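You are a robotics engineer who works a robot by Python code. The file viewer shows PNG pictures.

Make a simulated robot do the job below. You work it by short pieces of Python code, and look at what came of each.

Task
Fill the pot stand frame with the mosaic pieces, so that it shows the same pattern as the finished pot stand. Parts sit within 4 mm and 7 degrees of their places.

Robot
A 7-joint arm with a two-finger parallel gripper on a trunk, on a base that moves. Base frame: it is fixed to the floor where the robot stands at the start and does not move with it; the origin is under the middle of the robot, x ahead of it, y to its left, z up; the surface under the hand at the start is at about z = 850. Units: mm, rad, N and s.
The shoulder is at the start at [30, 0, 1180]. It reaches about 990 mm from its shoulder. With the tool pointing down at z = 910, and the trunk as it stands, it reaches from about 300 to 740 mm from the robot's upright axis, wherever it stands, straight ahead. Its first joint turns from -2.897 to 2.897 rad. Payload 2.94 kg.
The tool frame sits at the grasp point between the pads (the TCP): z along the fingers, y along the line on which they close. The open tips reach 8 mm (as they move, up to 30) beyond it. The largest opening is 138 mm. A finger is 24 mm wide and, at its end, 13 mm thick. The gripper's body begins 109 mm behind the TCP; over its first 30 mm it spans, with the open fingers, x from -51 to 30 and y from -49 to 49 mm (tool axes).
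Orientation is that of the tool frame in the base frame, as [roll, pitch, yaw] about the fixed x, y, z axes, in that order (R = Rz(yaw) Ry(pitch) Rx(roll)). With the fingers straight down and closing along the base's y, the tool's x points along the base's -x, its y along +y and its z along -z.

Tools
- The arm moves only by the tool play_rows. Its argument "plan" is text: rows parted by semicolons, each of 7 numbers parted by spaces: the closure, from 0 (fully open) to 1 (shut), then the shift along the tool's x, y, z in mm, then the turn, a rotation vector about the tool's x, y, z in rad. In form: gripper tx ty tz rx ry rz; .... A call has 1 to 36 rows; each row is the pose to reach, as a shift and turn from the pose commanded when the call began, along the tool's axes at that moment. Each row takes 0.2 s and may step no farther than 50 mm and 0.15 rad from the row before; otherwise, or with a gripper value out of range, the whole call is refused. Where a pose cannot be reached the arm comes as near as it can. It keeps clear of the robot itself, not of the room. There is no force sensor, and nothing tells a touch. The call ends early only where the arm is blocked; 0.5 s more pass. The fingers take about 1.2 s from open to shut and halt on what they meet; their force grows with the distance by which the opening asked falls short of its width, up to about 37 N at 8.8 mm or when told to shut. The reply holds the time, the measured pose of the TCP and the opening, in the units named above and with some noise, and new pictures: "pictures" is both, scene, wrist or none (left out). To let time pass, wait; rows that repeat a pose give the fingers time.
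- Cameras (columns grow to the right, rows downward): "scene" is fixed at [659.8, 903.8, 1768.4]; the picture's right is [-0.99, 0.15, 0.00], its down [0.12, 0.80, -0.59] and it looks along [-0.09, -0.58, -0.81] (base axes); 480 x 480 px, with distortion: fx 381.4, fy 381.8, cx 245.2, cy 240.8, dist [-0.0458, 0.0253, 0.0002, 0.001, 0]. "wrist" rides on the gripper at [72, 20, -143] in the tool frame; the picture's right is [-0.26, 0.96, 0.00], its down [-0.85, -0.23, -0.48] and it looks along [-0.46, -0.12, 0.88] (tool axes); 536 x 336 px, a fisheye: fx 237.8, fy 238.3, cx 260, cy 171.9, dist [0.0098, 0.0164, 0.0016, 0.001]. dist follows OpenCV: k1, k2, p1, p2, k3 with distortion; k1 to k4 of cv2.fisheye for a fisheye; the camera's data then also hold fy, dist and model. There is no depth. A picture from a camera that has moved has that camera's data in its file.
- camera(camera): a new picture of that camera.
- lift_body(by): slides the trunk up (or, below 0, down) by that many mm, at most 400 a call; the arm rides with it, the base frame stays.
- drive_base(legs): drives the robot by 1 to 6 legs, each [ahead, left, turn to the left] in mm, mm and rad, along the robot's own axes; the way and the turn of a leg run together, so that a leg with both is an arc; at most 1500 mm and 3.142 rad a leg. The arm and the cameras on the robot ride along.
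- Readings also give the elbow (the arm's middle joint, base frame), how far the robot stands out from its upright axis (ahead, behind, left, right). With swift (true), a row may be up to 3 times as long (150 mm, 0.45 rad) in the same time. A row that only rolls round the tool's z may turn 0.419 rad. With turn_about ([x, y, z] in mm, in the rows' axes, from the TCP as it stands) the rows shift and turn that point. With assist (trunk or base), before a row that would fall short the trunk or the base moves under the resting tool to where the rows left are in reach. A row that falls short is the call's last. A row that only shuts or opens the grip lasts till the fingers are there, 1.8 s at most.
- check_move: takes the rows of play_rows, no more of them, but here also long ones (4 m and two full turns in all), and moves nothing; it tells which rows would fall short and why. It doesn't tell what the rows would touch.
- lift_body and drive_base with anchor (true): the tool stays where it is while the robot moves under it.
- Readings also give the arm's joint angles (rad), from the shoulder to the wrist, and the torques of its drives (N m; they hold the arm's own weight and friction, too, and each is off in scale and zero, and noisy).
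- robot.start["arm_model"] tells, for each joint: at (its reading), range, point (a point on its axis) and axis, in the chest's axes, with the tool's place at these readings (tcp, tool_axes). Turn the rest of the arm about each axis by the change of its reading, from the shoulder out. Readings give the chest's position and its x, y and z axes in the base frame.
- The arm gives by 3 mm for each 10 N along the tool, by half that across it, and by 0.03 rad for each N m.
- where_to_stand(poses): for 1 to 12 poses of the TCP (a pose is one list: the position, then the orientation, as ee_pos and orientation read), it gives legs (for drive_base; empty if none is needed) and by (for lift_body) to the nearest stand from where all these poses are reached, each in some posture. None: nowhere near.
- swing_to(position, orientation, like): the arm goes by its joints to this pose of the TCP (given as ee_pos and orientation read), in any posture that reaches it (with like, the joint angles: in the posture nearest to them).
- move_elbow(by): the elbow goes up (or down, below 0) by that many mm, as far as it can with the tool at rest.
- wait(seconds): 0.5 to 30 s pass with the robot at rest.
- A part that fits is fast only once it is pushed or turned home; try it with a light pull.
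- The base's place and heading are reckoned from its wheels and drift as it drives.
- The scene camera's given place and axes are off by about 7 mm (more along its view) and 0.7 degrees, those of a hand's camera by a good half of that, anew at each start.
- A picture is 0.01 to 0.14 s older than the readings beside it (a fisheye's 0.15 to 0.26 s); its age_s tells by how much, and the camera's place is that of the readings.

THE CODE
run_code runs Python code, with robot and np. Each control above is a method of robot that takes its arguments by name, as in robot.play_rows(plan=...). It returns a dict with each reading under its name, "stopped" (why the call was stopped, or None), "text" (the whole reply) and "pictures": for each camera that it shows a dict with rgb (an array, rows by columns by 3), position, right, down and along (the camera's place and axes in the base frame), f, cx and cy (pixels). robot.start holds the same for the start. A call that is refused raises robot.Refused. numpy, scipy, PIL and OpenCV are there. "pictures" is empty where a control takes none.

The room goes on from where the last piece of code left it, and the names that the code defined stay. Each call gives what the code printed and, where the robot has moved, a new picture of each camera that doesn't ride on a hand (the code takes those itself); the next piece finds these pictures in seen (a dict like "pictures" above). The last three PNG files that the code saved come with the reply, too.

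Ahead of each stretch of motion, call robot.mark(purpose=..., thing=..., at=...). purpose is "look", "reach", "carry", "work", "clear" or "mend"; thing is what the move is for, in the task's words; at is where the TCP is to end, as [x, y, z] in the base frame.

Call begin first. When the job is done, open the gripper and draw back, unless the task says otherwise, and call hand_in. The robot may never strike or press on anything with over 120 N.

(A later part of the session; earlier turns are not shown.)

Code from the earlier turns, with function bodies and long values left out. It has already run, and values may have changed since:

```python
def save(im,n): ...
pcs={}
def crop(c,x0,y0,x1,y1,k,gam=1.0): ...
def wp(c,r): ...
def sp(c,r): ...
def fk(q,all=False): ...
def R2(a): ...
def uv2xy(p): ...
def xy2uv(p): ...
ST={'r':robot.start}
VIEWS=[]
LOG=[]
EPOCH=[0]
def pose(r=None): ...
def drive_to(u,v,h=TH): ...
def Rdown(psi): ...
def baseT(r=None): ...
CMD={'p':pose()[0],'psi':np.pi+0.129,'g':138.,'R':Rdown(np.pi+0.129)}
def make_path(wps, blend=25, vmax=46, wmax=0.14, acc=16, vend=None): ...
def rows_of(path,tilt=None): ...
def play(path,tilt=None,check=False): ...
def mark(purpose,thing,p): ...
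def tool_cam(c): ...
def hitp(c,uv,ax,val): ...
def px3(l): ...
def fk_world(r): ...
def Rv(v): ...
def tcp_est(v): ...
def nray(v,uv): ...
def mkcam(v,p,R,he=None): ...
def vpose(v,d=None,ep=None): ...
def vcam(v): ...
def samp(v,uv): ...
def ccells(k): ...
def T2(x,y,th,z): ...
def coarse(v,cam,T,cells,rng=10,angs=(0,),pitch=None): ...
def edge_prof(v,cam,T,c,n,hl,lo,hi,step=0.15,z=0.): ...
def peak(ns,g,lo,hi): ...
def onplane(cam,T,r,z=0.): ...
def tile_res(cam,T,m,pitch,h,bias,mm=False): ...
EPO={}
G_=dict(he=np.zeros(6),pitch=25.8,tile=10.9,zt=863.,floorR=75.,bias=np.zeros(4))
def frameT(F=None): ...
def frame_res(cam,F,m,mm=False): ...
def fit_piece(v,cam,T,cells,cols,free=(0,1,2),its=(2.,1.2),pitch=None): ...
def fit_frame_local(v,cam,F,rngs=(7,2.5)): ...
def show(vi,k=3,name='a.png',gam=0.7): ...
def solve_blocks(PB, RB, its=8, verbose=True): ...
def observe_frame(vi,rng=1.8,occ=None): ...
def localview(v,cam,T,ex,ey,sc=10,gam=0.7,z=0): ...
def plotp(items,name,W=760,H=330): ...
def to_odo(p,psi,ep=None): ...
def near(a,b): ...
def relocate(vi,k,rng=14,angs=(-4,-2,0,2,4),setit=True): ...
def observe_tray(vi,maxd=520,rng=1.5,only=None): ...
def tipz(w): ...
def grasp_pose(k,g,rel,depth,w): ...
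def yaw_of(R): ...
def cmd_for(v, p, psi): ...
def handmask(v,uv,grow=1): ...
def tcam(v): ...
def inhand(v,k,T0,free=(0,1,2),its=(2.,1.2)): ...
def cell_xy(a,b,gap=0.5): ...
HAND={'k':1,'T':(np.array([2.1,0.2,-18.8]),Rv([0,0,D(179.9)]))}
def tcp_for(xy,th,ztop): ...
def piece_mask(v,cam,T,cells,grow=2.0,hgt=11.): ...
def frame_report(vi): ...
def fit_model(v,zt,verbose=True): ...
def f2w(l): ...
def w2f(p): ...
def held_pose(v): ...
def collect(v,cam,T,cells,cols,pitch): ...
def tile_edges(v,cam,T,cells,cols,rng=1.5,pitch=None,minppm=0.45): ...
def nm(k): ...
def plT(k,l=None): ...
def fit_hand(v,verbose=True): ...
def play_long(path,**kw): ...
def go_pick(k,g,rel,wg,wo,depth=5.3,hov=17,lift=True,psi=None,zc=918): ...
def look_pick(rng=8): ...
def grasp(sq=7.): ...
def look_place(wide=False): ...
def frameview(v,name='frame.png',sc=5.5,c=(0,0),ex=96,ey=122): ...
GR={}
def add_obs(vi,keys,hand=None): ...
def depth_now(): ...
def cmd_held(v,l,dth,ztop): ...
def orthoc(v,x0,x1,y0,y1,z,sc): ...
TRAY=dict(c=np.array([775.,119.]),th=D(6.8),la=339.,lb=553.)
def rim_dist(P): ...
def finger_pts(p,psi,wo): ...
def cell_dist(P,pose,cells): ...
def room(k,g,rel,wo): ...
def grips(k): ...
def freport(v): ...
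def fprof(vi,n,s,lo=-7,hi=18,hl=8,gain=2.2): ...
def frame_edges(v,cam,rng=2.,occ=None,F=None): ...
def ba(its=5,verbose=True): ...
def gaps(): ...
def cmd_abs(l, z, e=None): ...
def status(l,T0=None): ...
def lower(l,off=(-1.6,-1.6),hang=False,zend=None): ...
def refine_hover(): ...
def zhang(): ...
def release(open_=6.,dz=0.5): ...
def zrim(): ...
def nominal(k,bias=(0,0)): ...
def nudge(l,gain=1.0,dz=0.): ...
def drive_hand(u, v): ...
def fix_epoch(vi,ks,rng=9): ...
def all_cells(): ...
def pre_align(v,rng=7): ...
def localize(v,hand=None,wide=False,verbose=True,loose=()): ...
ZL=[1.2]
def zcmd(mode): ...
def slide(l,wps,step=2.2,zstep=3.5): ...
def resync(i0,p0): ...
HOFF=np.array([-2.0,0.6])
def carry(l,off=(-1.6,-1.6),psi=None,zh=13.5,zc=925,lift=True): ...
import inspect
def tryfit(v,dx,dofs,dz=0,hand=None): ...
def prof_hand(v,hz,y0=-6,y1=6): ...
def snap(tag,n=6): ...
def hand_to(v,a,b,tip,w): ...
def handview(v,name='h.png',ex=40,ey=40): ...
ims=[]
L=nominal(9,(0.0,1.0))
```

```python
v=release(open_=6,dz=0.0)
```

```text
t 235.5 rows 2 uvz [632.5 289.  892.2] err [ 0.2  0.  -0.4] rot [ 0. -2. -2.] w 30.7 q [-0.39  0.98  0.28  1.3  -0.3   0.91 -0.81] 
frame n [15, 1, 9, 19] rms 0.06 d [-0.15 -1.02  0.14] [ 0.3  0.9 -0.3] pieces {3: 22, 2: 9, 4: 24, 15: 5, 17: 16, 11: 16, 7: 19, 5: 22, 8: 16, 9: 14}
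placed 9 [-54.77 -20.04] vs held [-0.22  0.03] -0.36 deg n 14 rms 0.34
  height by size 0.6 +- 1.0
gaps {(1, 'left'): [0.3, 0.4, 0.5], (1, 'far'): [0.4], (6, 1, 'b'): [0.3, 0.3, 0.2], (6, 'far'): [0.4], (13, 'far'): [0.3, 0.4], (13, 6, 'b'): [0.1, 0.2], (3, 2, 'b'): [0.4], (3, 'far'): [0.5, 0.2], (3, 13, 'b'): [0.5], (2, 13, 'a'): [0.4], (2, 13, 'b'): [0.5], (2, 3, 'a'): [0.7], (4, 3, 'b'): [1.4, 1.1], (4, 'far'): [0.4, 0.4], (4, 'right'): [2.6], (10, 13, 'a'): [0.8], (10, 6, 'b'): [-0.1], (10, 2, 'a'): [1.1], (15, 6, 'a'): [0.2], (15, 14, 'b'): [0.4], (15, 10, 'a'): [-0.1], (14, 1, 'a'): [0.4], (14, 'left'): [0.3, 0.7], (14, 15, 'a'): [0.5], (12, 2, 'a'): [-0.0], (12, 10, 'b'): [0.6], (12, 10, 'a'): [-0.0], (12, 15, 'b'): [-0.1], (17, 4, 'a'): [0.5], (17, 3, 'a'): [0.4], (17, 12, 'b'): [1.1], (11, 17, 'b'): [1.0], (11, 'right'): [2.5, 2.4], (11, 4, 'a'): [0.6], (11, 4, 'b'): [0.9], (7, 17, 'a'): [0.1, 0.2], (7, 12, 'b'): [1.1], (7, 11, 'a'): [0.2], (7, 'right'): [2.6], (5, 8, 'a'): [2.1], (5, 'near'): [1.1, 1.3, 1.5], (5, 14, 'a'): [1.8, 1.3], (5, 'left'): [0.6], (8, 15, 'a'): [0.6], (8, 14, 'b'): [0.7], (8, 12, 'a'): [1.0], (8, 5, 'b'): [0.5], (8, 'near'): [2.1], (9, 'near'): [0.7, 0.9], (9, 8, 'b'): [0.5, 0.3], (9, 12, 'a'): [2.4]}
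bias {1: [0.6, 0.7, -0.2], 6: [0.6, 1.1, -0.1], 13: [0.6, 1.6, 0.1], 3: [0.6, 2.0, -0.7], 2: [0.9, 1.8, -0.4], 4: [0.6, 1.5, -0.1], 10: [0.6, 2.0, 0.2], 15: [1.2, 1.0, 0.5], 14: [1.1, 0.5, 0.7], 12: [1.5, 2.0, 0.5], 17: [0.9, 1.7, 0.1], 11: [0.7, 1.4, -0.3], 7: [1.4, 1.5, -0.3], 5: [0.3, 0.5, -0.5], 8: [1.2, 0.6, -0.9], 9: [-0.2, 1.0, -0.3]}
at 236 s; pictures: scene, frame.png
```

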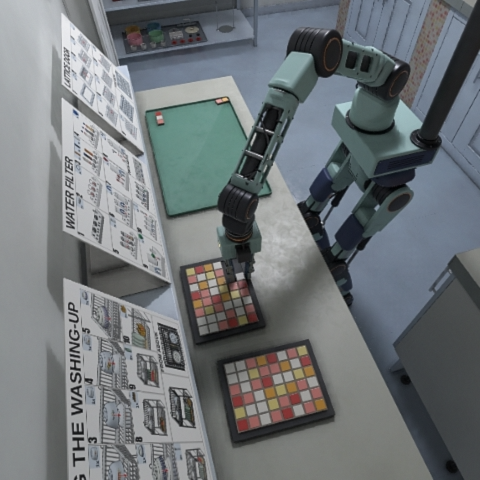

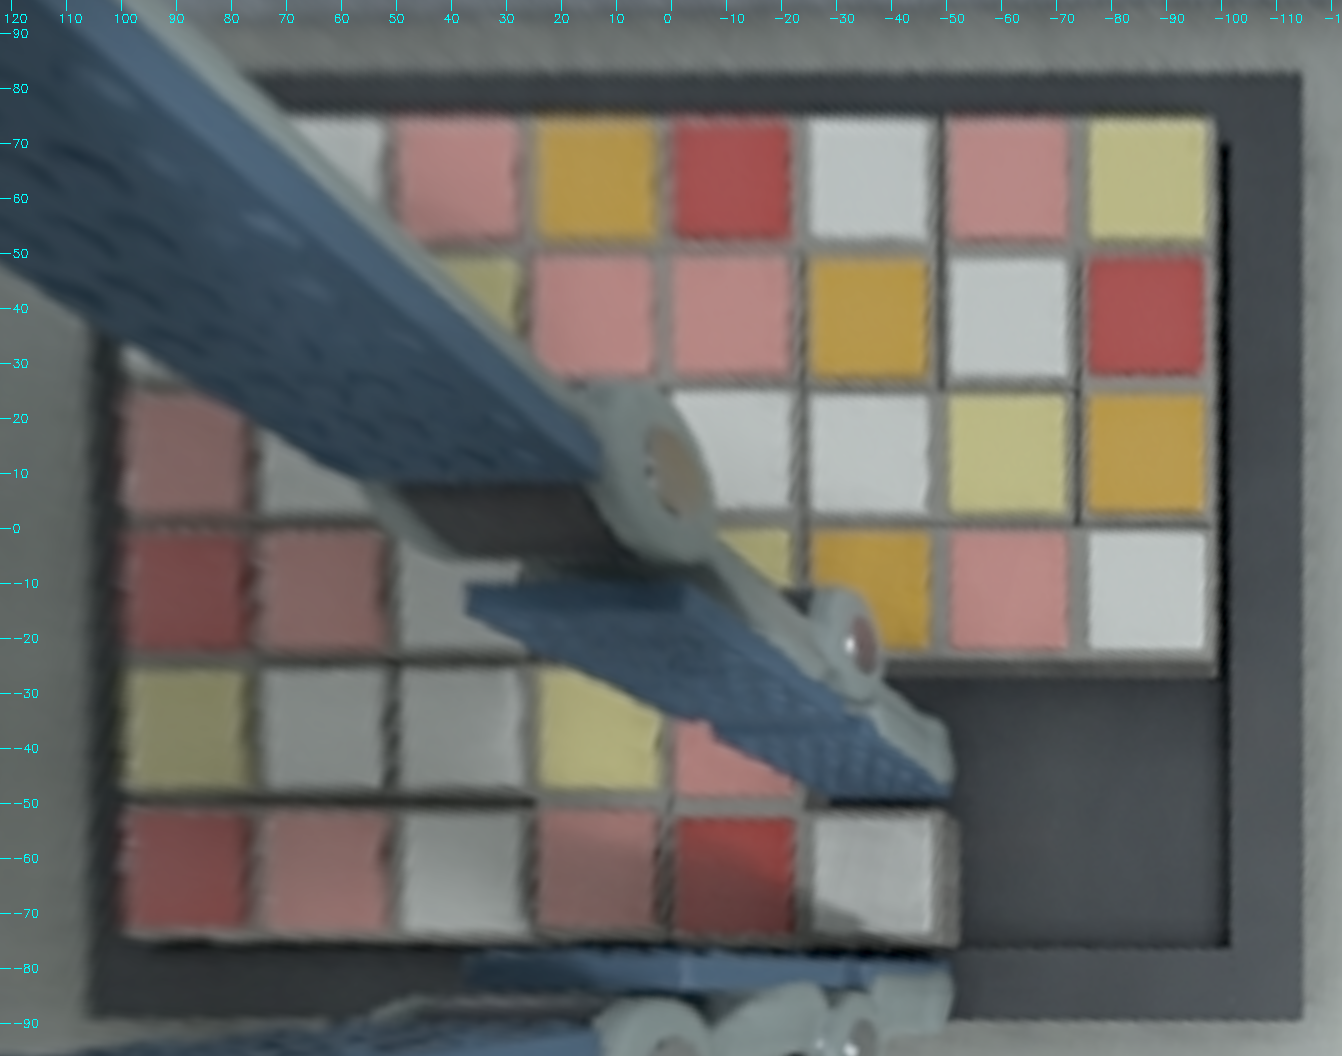

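```python
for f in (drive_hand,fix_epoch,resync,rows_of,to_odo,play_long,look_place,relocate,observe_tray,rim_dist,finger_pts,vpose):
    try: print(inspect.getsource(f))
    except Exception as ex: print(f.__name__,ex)
print(EPO, ST['r']['robot x, y, heading'], ST['r']['stands out'], {k:np.round(v,2) for k,v in G_.items()})
c=robot.camera(camera='scene')['pictures']['scene']
from PIL import Image
Image.fromarray(c['rgb']).resize((1200,1200),Image.BICUBIC).save('sc.png')
```

```text
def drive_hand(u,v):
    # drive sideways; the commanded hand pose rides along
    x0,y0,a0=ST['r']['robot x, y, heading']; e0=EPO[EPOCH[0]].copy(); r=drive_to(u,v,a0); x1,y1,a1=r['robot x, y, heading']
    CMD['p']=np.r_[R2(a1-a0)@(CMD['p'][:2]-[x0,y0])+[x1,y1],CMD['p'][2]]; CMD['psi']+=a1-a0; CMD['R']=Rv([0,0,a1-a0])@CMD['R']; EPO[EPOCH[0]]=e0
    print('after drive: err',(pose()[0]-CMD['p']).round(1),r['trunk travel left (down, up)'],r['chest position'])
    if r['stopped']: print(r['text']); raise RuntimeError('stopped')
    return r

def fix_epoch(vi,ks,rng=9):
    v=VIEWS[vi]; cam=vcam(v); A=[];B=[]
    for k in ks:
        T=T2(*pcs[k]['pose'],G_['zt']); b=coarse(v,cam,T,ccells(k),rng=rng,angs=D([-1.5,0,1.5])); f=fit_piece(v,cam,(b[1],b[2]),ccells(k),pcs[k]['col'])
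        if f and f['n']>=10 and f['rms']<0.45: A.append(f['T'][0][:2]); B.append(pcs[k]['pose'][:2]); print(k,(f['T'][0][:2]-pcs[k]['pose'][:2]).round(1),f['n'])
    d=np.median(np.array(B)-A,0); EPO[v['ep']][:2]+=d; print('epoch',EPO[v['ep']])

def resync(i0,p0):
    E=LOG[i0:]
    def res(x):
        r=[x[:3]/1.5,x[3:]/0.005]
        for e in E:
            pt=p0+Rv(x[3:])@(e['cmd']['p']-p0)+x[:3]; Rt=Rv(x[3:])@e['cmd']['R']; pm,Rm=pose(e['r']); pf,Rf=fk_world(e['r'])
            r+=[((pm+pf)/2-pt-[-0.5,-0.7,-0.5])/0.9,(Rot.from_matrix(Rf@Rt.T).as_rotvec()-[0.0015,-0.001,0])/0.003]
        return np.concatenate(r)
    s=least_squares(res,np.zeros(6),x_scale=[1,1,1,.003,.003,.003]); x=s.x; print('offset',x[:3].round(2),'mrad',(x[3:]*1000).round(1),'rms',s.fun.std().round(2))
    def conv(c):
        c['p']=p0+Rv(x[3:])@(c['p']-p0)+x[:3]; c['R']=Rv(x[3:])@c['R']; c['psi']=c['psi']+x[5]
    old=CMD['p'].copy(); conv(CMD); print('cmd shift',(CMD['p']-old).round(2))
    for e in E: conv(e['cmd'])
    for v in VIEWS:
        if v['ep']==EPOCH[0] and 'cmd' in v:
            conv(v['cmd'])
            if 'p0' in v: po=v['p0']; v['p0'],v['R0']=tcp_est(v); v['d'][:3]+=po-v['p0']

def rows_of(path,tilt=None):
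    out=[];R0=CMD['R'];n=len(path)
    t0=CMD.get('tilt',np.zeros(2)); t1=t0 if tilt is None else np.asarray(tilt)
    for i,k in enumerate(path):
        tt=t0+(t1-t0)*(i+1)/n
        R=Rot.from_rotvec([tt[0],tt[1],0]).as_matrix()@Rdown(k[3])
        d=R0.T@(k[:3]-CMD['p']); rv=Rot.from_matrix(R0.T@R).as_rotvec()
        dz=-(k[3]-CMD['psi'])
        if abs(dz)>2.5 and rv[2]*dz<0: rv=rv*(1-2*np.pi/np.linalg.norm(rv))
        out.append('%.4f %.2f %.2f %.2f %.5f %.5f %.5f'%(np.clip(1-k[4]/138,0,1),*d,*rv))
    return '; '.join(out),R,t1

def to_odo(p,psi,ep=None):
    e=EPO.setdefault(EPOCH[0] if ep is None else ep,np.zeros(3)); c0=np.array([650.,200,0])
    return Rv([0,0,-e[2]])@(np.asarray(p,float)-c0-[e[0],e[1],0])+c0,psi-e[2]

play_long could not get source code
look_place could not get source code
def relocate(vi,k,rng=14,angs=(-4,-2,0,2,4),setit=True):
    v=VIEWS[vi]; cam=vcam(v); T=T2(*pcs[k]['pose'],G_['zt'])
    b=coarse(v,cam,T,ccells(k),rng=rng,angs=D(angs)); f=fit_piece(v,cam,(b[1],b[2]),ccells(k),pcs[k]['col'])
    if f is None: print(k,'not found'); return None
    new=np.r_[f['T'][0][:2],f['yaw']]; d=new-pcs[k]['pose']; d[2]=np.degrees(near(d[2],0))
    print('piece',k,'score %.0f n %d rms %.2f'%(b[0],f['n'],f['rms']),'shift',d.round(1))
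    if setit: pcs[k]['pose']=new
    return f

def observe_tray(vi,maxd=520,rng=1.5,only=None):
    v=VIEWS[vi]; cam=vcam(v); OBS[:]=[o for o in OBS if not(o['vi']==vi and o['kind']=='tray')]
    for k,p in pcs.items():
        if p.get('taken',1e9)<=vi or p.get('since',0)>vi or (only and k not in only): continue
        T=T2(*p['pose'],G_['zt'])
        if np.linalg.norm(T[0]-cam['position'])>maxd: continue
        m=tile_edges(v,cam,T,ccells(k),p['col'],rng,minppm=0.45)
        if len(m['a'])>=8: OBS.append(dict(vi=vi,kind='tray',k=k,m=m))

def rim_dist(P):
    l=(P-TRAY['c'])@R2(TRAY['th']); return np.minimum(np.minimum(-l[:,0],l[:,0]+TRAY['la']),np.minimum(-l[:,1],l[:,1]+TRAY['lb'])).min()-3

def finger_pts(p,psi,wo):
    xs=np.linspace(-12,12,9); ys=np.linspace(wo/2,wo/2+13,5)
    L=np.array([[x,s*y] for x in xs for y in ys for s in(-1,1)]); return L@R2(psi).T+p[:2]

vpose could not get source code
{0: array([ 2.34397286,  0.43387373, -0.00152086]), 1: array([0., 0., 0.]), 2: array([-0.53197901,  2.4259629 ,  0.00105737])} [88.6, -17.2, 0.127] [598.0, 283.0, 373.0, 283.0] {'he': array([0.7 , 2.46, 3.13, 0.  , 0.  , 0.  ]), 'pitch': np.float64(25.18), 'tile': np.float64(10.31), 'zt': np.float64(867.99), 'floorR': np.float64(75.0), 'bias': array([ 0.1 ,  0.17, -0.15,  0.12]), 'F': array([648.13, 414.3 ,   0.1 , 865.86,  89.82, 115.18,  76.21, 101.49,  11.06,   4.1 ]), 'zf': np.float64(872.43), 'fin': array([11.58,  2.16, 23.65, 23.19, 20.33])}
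at 236 s; pictures: sc.png
```

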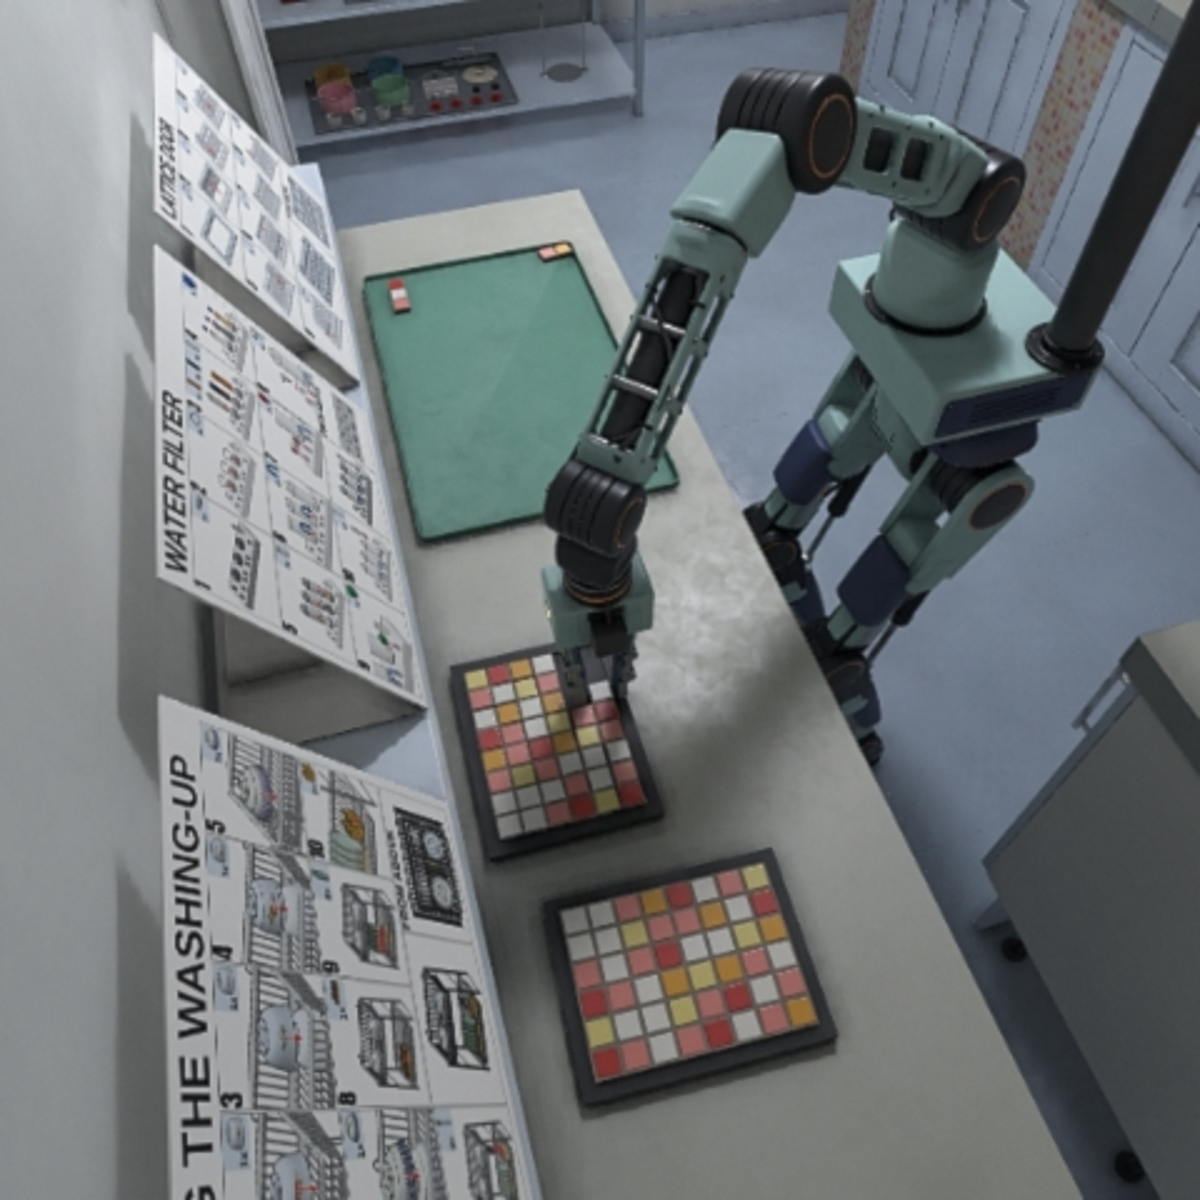

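```python
k=16; p,ps=grasp_pose(k,(0,0),0,3.6,24.6); pc,psc=to_odo(p,ps); print(np.degrees(psc),xy2uv(pc[:2]))
base=xy2uv(np.array(ST['r']['robot x, y, heading'][:2])); tgt=np.array([85.,-155.]); sh=uv2xy(tgt)-uv2xy(base); print(base,sh)
pre=np.r_[pc[:2]-sh,928.]
path=make_path([(np.r_[CMD['p'][:2],928.],CMD['psi'],CMD['g']),(pre,psc,34.)],blend=[20],vend=14)
t=play(path,check=True); print(t[:200]); assert 'every row' in t
mark('reach',nm(k),pc); play(path)
drive_hand(*tgt); I0=len(LOG); P0=CMD['p'].copy()
print(EPOCH,ST['r']['robot x, y, heading'])
```

```text
277.2711611142815 [ 724.94325039 -480.65941823]
[ 85.59696421 -28.61747225] [  15.90437301 -125.37922717]
every row is in reach
t 240.2 rows 18 uvz [ 724.7 -354.3  927.7] err [-0.9 -0.2 -0.3] rot [ 2. -1.  2.] w 34.1 q [ 0.59  1.21  0.3   0.7  -0.29  1.26 -1.96] 
base uv [  88.5 -155. ] 0.123 None
after drive: err [-3.7  0.8 -0.3] [-401.0, 53.0] [106.0, -143.1, 1180.9]
[3] [108.0, -142.1, 0.123]
at 242 s; pictures: scene
```

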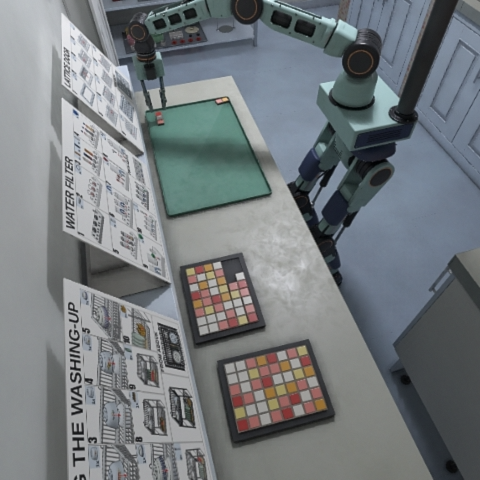

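```python
v=snap('drv3',8); vi=len(VIEWS)-1
print(ST['r']['robot x, y, heading'],ST['r']['chest position'],(pose()[0]-CMD['p']).round(1), LOG[-1]['r']['robot x, y, heading'],LOG[-1]['r']['chest position'])
f=relocate(vi,16,rng=12,setit=False)
save(localview(v,vcam(v),T2(*pcs[16]['pose'],G_['zt']),75,75,sc=6),'pick.png'); save(v['rgb'],'w.png')
```

```text
[108.0, -142.4, 0.123] [106.0, -143.3, 1180.9] [-3.7  0.5 -0.1] [88.6, -17.2, 0.127] [88.1, -18.4, 1180.5]
piece 16 score 37 n 22 rms 0.23 shift [1.2 0.1 0.3]
at 243 s; pictures: scene, pick.png, w.png
```

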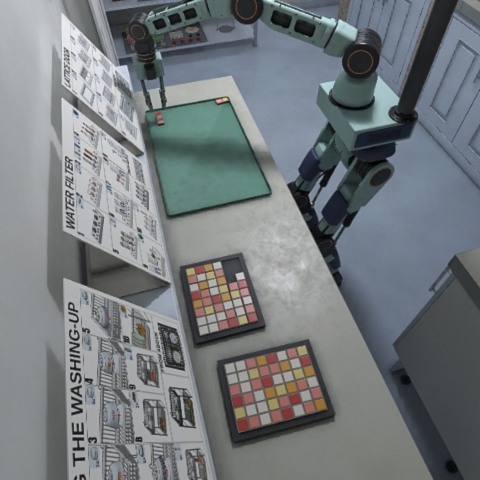

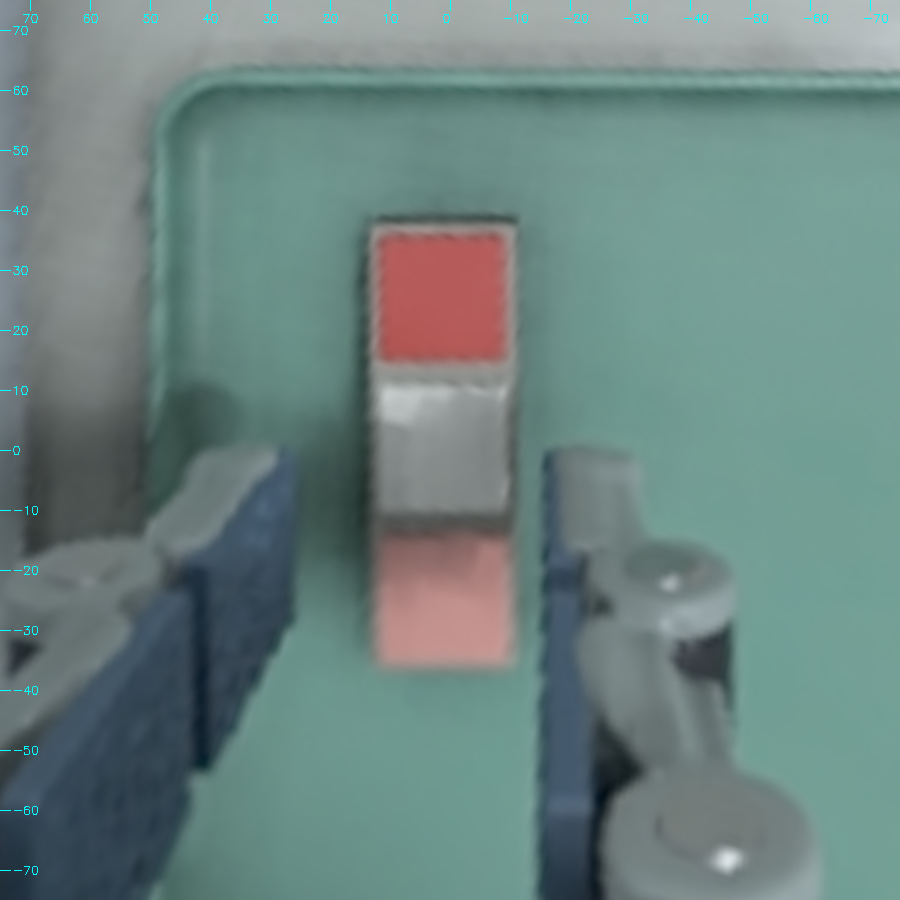

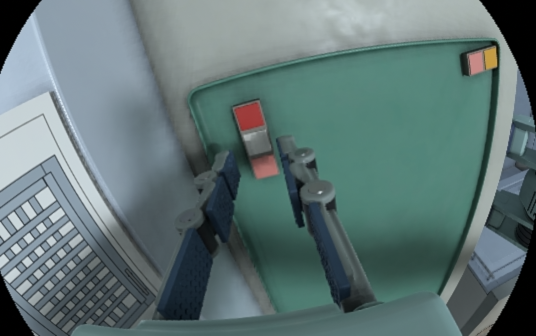

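```python
CMD['p']=CMD['p']+[-3.0,0.8,0.1]; P0=CMD['p'].copy()
v=snap('drv3b',8); vi=len(VIEWS)-1
fix_epoch(vi,[16])
GR.update(k=16,g=(0,0),rel=0,wg=24.6,wo=34,depth=3.6)
look_pick(6)
v=GR['v']
save(localview(v,vcam(v),T2(*pcs[18]['pose'],G_['zt']),60,60,sc=7),'p18.png')
print(TRAY)
```

```text
16 [0.2 0.4] 22
epoch [-0.69797365  2.00388048  0.00105737]
piece 16 score 38 n 22 rms 0.22 shift [-0.   0.   0.3]
{'c': array([775., 119.]), 'th': np.float64(0.11868238913561441), 'la': 339.0, 'lb': 553.0}
at 243 s; pictures: pick.png, p18.png
```

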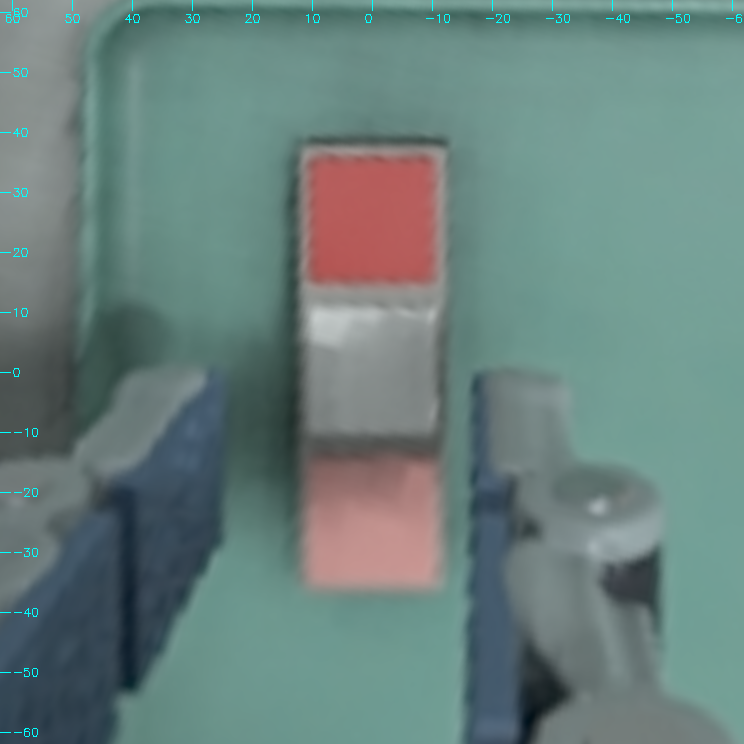

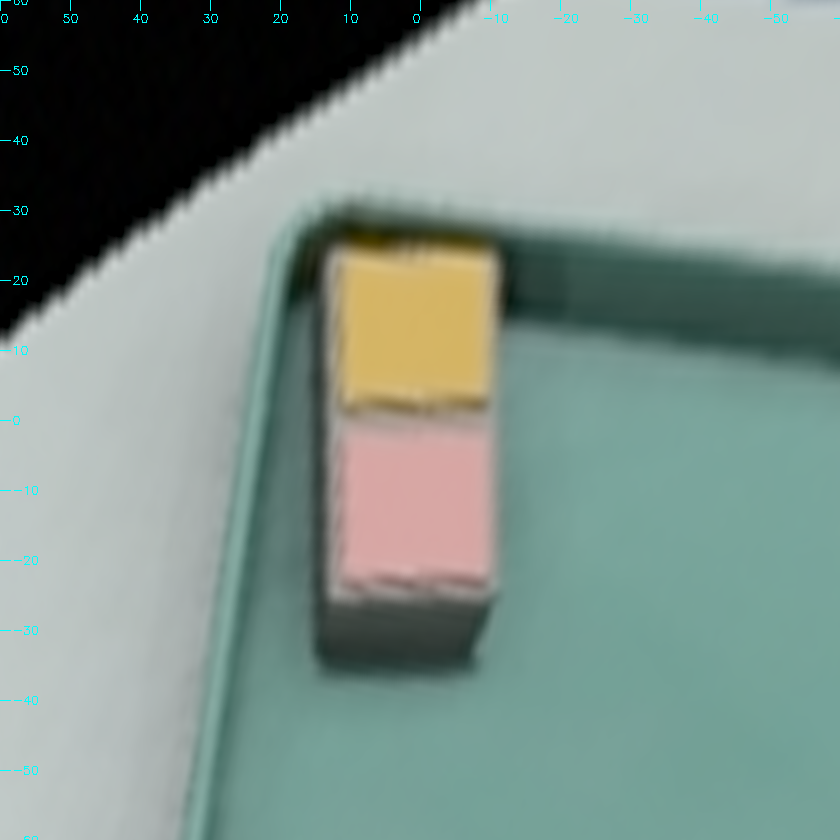

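```python
refine_hover(); grasp()
```

```text
hover lag [-0.16 -0.16 -0.33] zt 868.00 zf 872.43 [16]
corr [  0.7   1.8 -39.7] 0.3 deg
t 244.9 rows 7 uvz [ 725.4 -479.   888.4] err [-0.1  1.3  0. ] rot [2. 1. 5.] w 25.1 q [ 0.58  1.27  0.29  0.7  -0.3   1.2  -1.96] 
in hand [  0.54  -0.09 -20.45] dy -0.29 dz 0.19 dyaw 0.13 n 15 rms 0.18
depth 3.2 w 25.1
at 245 s; pictures: scene, grip.png
```

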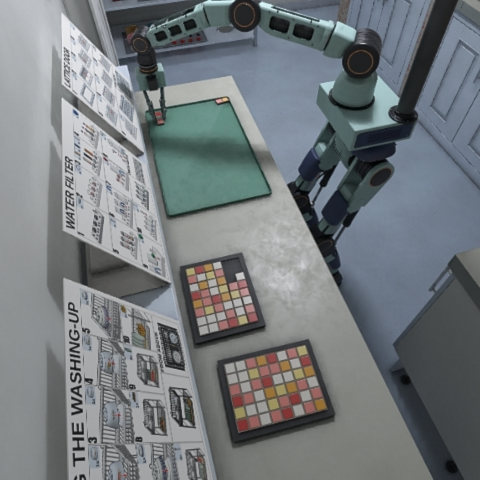

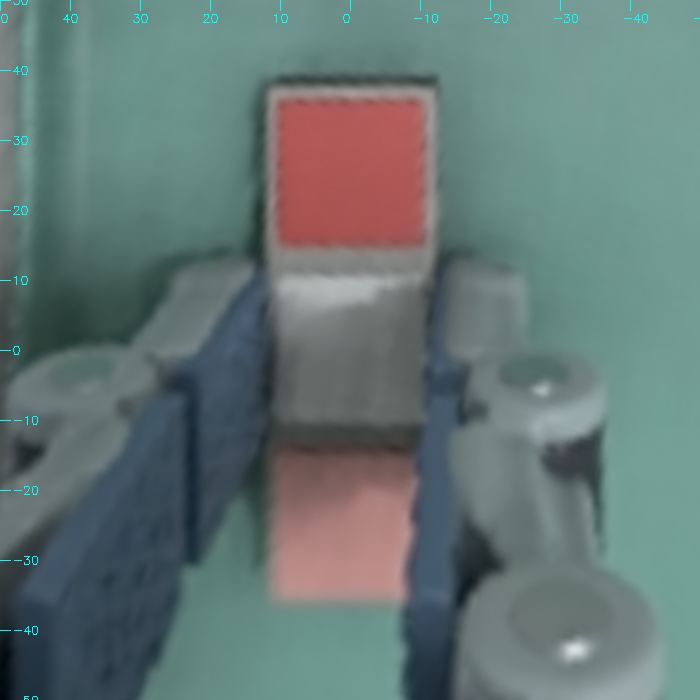

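```python
L=nominal(16,(0.9,1.0)); v=carry(L,off=(0,-2.5),psi=np.radians(96),zh=19.0,zc=928)
```

```text
t 251.5 rows 28 uvz [649.9 259.8 913. ] err [-4.8 -1.1  1.1] rot [ 6. -4.  5.] w 25.1 q [-0.81  1.18 -0.37  0.84  0.37  1.17  2.11] 
in hand [  0.26  -0.32 -20.69] dy -0.52 dz -0.04 dyaw 0.02 n 15 rms 0.30
frame n [12, 0, 12, 6] rms 0.12 d [-3.89 -0.32  0.48] [-1.  -0.1  3.6] pieces {13: 12, 3: 24, 2: 16, 4: 24, 10: 11, 15: 5, 12: 24, 17: 16, 11: 14, 7: 12, 5: 11, 8: 24, 9: 20}
  p2 moved [ 0.38 -0.03] 0.01 deg n 16 rms 0.40
  p12 moved [ 0.1 -0.4] -0.01 deg n 24 rms 0.13
  p5 moved [ 0.02 -0.42] -0.09 deg n 11 rms 0.26
held at [-42.66 -63.96] z 20.1 yaw 0.42 w 25.1
bias now [-4.86 -0.96] lag [-6.65 -0.63  1.37] tq [0.55, -23.89, -2.54, -7.6, 0.09, 0.29, -0.12]
at 252 s; pictures: scene, frame.png
```

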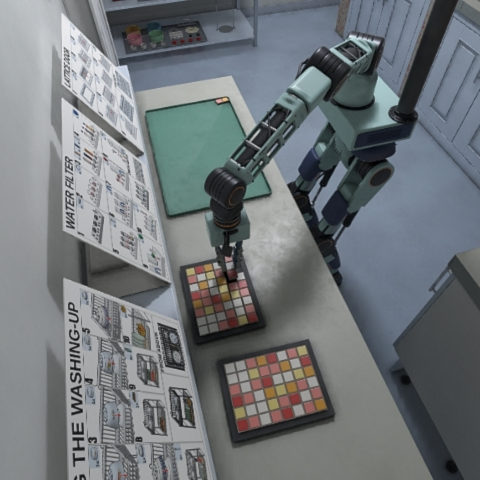

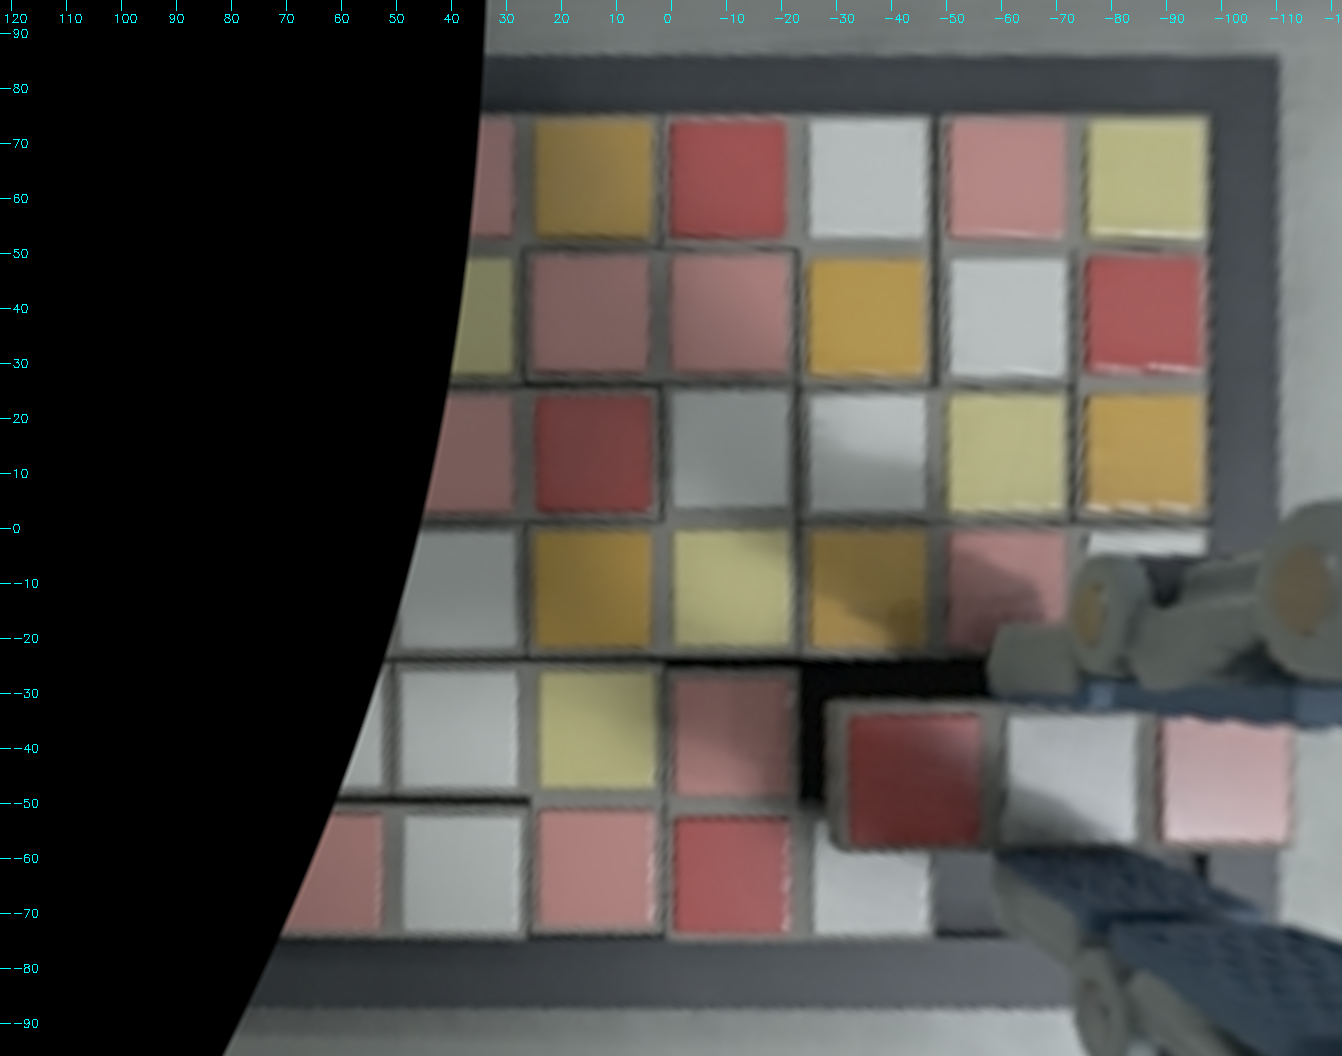

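```python
resync(I0,P0); HOFF[:]=[-1.0,-0.3]
GR['z']=G_['zf']+19
e=status(L); gaps(); handview(GR['v'],ex=48,ey=25)
```

```text
offset [0.73 1.34 0.65] mrad [ 2.4 -1.9  5.2] rms 0.61
cmd shift [-3.01  0.51  2.08]
frame n [12, 0, 12, 6] rms 0.12 d [-2.88 -0.51 -0.2 ] [-0.9  0.   3.4] pieces {13: 12, 3: 24, 2: 16, 4: 24, 10: 11, 15: 5, 12: 24, 17: 16, 11: 14, 7: 12, 5: 11, 8: 24, 9: 20}
held err [-5.76 -1.98  1.16  0.4 ] z 20.2 slip [ 0. -0.  0.] lag [-3.65 -1.15 -0.7 ] w 25.1
gaps {(1, 'left'): [0.3, 0.4, 0.5], (1, 'far'): [0.4], (6, 1, 'b'): [0.3, 0.3, 0.2], (6, 'far'): [0.4], (13, 'far'): [0.3, 0.2], (13, 6, 'b'): [0.3, 0.3], (3, 2, 'b'): [0.3], (3, 'far'): [0.6, 0.2], (3, 13, 'b'): [0.3], (2, 13, 'a'): [-0.1], (2, 13, 'b'): [0.4], (2, 3, 'a'): [0.2], (4, 3, 'b'): [1.4, 1.1], (4, 'far'): [0.5, 0.5], (4, 'right'): [2.6], (10, 13, 'a'): [0.8], (10, 6, 'b'): [0.3], (10, 2, 'a'): [1.3], (15, 6, 'a'): [0.2], (15, 14, 'b'): [0.4], (15, 10, 'a'): [0.1], (14, 1, 'a'): [0.4], (14, 'left'): [0.3, 0.7], (14, 15, 'a'): [0.5], (12, 2, 'a'): [0.3], (12, 10, 'b'): [0.7], (12, 10, 'a'): [0.1], (12, 15, 'b'): [0.3], (17, 4, 'a'): [0.3], (17, 3, 'a'): [0.2], (17, 12, 'b'): [0.5], (11, 17, 'b'): [1.1], (11, 'right'): [2.5, 2.4], (11, 4, 'a'): [0.4], (11, 4, 'b'): [0.9], (7, 17, 'a'): [0.4, 0.4], (7, 12, 'b'): [0.5], (7, 11, 'a'): [0.3], (7, 'right'): [2.8], (5, 8, 'a'): [1.7], (5, 'near'): [1.1, 1.3, 1.6], (5, 14, 'a'): [1.7, 1.2], (5, 'left'): [1.0], (8, 15, 'a'): [1.0], (8, 14, 'b'): [0.6], (8, 12, 'a'): [1.3], (8, 5, 'b'): [0.1], (8, 'near'): [1.9], (9, 'near'): [0.7, 0.7], (9, 8, 'b'): [0.2, 0.1], (9, 12, 'a'): [2.8]}
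bias {1: [0.6, 0.7, -0.2], 6: [0.6, 1.1, -0.1], 13: [0.7, 1.4, -0.1], 3: [0.5, 2.0, -0.7], 2: [1.4, 1.8, -0.4], 4: [0.5, 1.5, -0.1], 10: [0.8, 1.6, 0.3], 15: [1.2, 1.0, 0.5], 14: [1.1, 0.5, 0.7], 12: [1.6, 1.5, 0.4], 17: [1.0, 1.8, -0.1], 11: [0.7, 1.4, -0.3], 7: [1.2, 1.7, -0.2], 5: [0.4, 0.0, -0.6], 8: [1.0, 0.6, -0.3], 9: [-0.3, 1.2, -0.0]}
at 252 s; pictures: h.png
```

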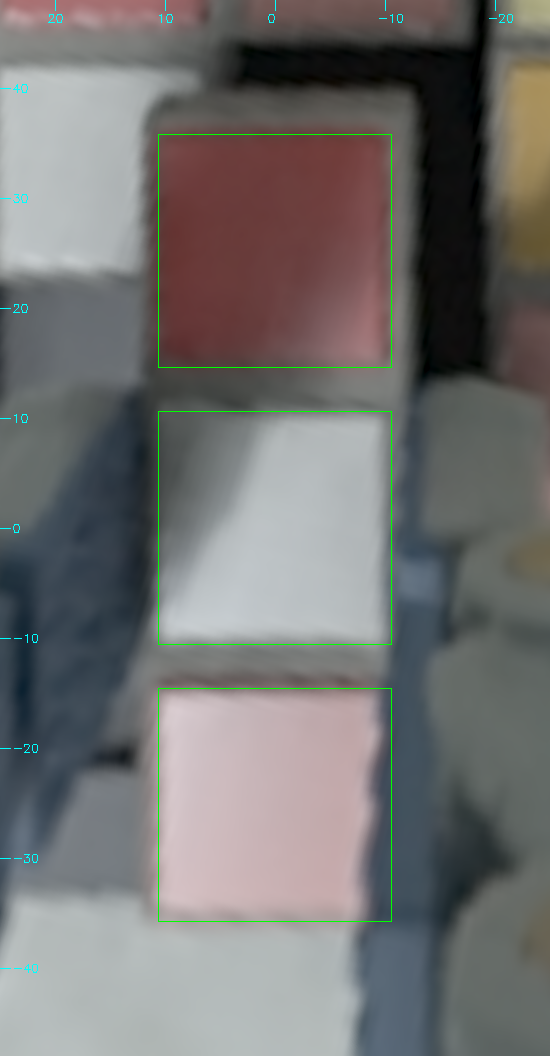

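```python
ZL[0]=-0.9
L=nominal(16,(0.9,1.0)); e=slide(L,[(0,-2.2,13.0)],step=3.5); frameview(GR['v'],c=(-40,-55),ex=45,ey=65,sc=9)
```

```text
t 252.8 rows 2 uvz [657.5 258.7 906. ] err [ 0.1 -2.1 -1. ] rot [-4. -3. -2.] w 25.1 q [-0.8   1.22 -0.37  0.78  0.37  1.2   2.12] 
frame n [12, 0, 12, 6] rms 0.14 d [-3.13 -0.64 -0.29] [-0.4  0.1  3.7] pieces {13: 10, 3: 24, 2: 16, 4: 24, 10: 10, 15: 5, 12: 24, 17: 15, 11: 13, 7: 8, 5: 11, 8: 24, 9: 22}
held err [ 0.18 -2.52 -0.06 -0.13] z 12.9 slip [ 0.04 -0.02  0.04] lag [-3.43 -1.33 -1.  ] w 25.1
tq [0.44, -24.06, -2.3, -7.45, 0.08, 0.25, -0.11]
at 253 s; pictures: scene, frame.png
```

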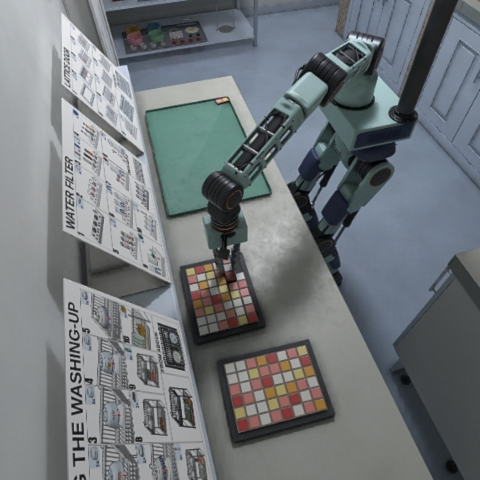

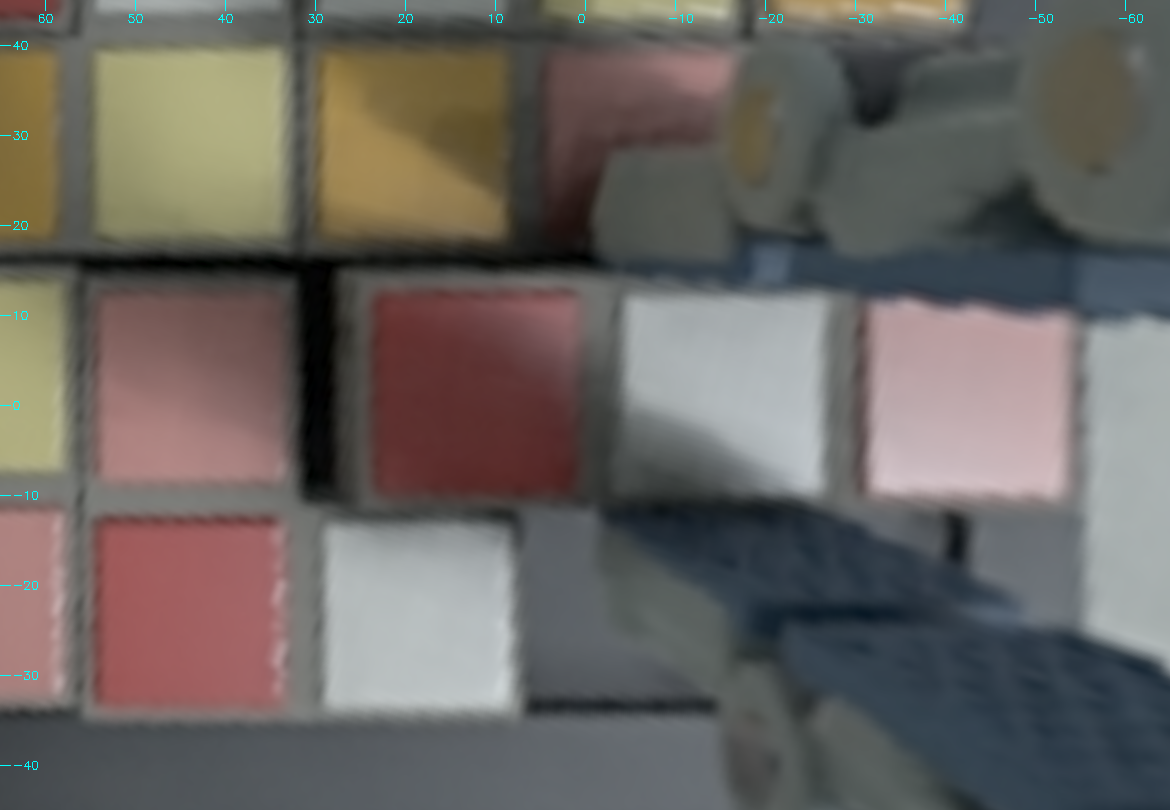

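```python
L=nominal(16,(1.9,1.5)); e=slide(L,[(-0.95,-3.0,'hang'),(0,0,'hang')]); frameview(GR['v'],c=(-40,-55),ex=45,ey=65,sc=9)
```

```text
t 254.4 rows 4 uvz [657.7 264.  898.6] err [-0.9  0.1 -1.8] rot [-4. -3. -4.] w 25.1 q [-0.8   1.24 -0.37  0.75  0.37  1.2   2.13] 
frame n [12, 0, 12, 7] rms 0.13 d [-2.54 -0.8   0.16] [-0.4  0.   4.9] pieces {13: 12, 3: 24, 2: 16, 4: 24, 10: 11, 15: 5, 12: 24, 17: 14, 11: 13, 7: 6, 5: 11, 8: 24, 9: 20}
held err [-0.11  0.17 -0.01  0.18] z 6.4 slip [0.07 0.22 0.01] lag [-3.32 -1.21 -0.91] w 25.1
tq [0.24, -24.77, -2.11, -7.66, 0.13, 0.22, -0.09]
at 255 s; pictures: scene, frame.png
```

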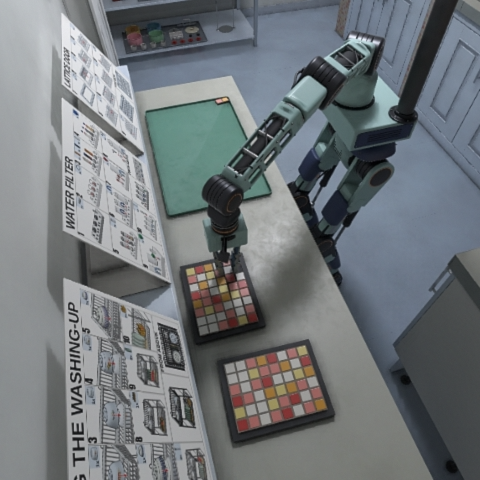

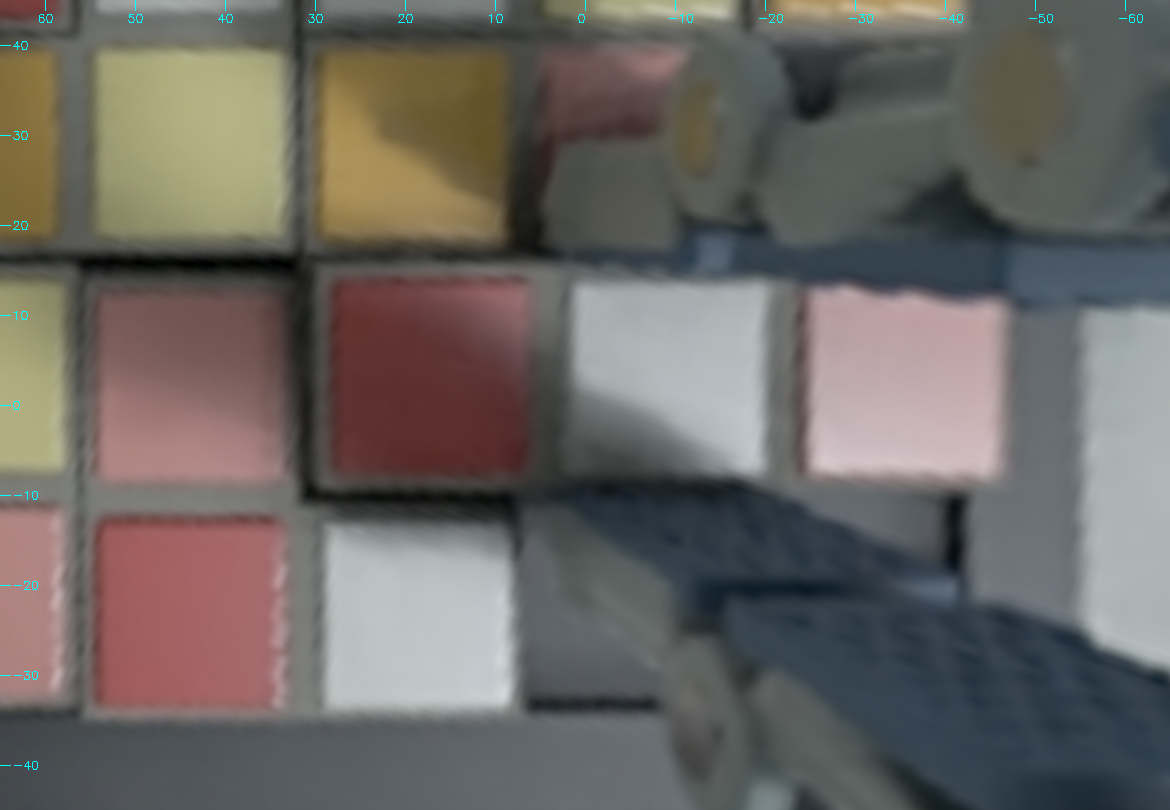

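```python
v=release(open_=8,dz=0.0)
```

```text
t 255.6 rows 2 uvz [657.8 264.  898.5] err [-0.8  0.1 -1.9] rot [-4. -3. -4.] w 32.9 q [-0.79  1.24 -0.37  0.75  0.37  1.2   2.13] 
frame n [12, 0, 12, 8] rms 0.13 d [-2.52 -0.82  0.18] [-0.6  0.3  5. ] pieces {13: 12, 3: 24, 2: 16, 4: 24, 10: 11, 15: 5, 12: 24, 17: 13, 11: 11, 7: 8, 5: 11, 8: 24, 9: 24, 16: 22}
  p16 moved [-0.1  -0.32] -0.31 deg n 22 rms 0.32
placed 16 [-36.12 -61.65] vs held [-0.1  -0.32] -0.31 deg n 22 rms 0.32
  height by size -1.8 +- 0.6
gaps {(1, 'left'): [0.3, 0.4, 0.5], (1, 'far'): [0.4], (6, 1, 'b'): [0.3, 0.3, 0.2], (6, 'far'): [0.4], (13, 'far'): [0.3, 0.2], (13, 6, 'b'): [0.4, 0.3], (3, 2, 'b'): [0.4], (3, 'far'): [0.5, 0.2], (3, 13, 'b'): [0.3], (2, 13, 'a'): [-0.2], (2, 13, 'b'): [0.4], (2, 3, 'a'): [0.1], (4, 3, 'b'): [1.4, 1.2], (4, 'far'): [0.5, 0.6], (4, 'right'): [2.5], (10, 13, 'a'): [0.7], (10, 6, 'b'): [0.3], (10, 2, 'a'): [1.4], (15, 6, 'a'): [0.1], (15, 14, 'b'): [0.4], (15, 10, 'a'): [0.1], (14, 1, 'a'): [0.4], (14, 'left'): [0.3, 0.7], (14, 15, 'a'): [0.5], (12, 2, 'a'): [0.6], (12, 10, 'b'): [0.9], (12, 10, 'a'): [0.1], (12, 15, 'b'): [0.4], (17, 4, 'a'): [0.1], (17, 3, 'a'): [0.1], (17, 12, 'b'): [0.3], (11, 17, 'b'): [1.1], (11, 'right'): [2.6, 2.6], (11, 4, 'a'): [0.1], (11, 4, 'b'): [0.7], (7, 17, 'a'): [0.7, 0.6], (7, 12, 'b'): [0.3], (7, 11, 'a'): [0.6], (7, 'right'): [2.9], (5, 8, 'a'): [1.6], (5, 'near'): [1.1, 1.4, 1.8], (5, 14, 'a'): [1.6, 1.0], (5, 'left'): [1.0], (8, 15, 'a'): [1.1], (8, 14, 'b'): [0.6], (8, 12, 'a'): [1.3], (8, 5, 'b'): [0.3], (8, 'near'): [2.0], (9, 16, 'a'): [2.8], (9, 'near'): [0.6, 0.6], (9, 8, 'b'): [0.1, 0.1], (9, 12, 'a'): [2.7], (16, 7, 'a'): [0.2, 0.2, 0.2], (16, 'right'): [2.4], (16, 9, 'b'): [0.6]}
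bias {1: [0.6, 0.7, -0.2], 6: [0.6, 1.1, -0.1], 13: [0.8, 1.4, -0.3], 3: [0.6, 2.0, -0.7], 2: [1.5, 1.8, -0.4], 4: [0.4, 1.5, -0.1], 10: [0.9, 1.6, 0.2], 15: [1.3, 1.0, 0.5], 14: [1.1, 0.5, 0.7], 12: [1.6, 1.4, 0.2], 17: [1.1, 1.9, -0.2], 11: [1.0, 1.5, -0.1], 7: [1.2, 1.8, -0.1], 5: [0.4, 0.1, -0.8], 8: [1.0, 0.6, -0.1], 9: [-0.4, 1.2, 0.1], 16: [1.7, 1.4, -0.1]}
at 256 s; pictures: scene, frame.png
```

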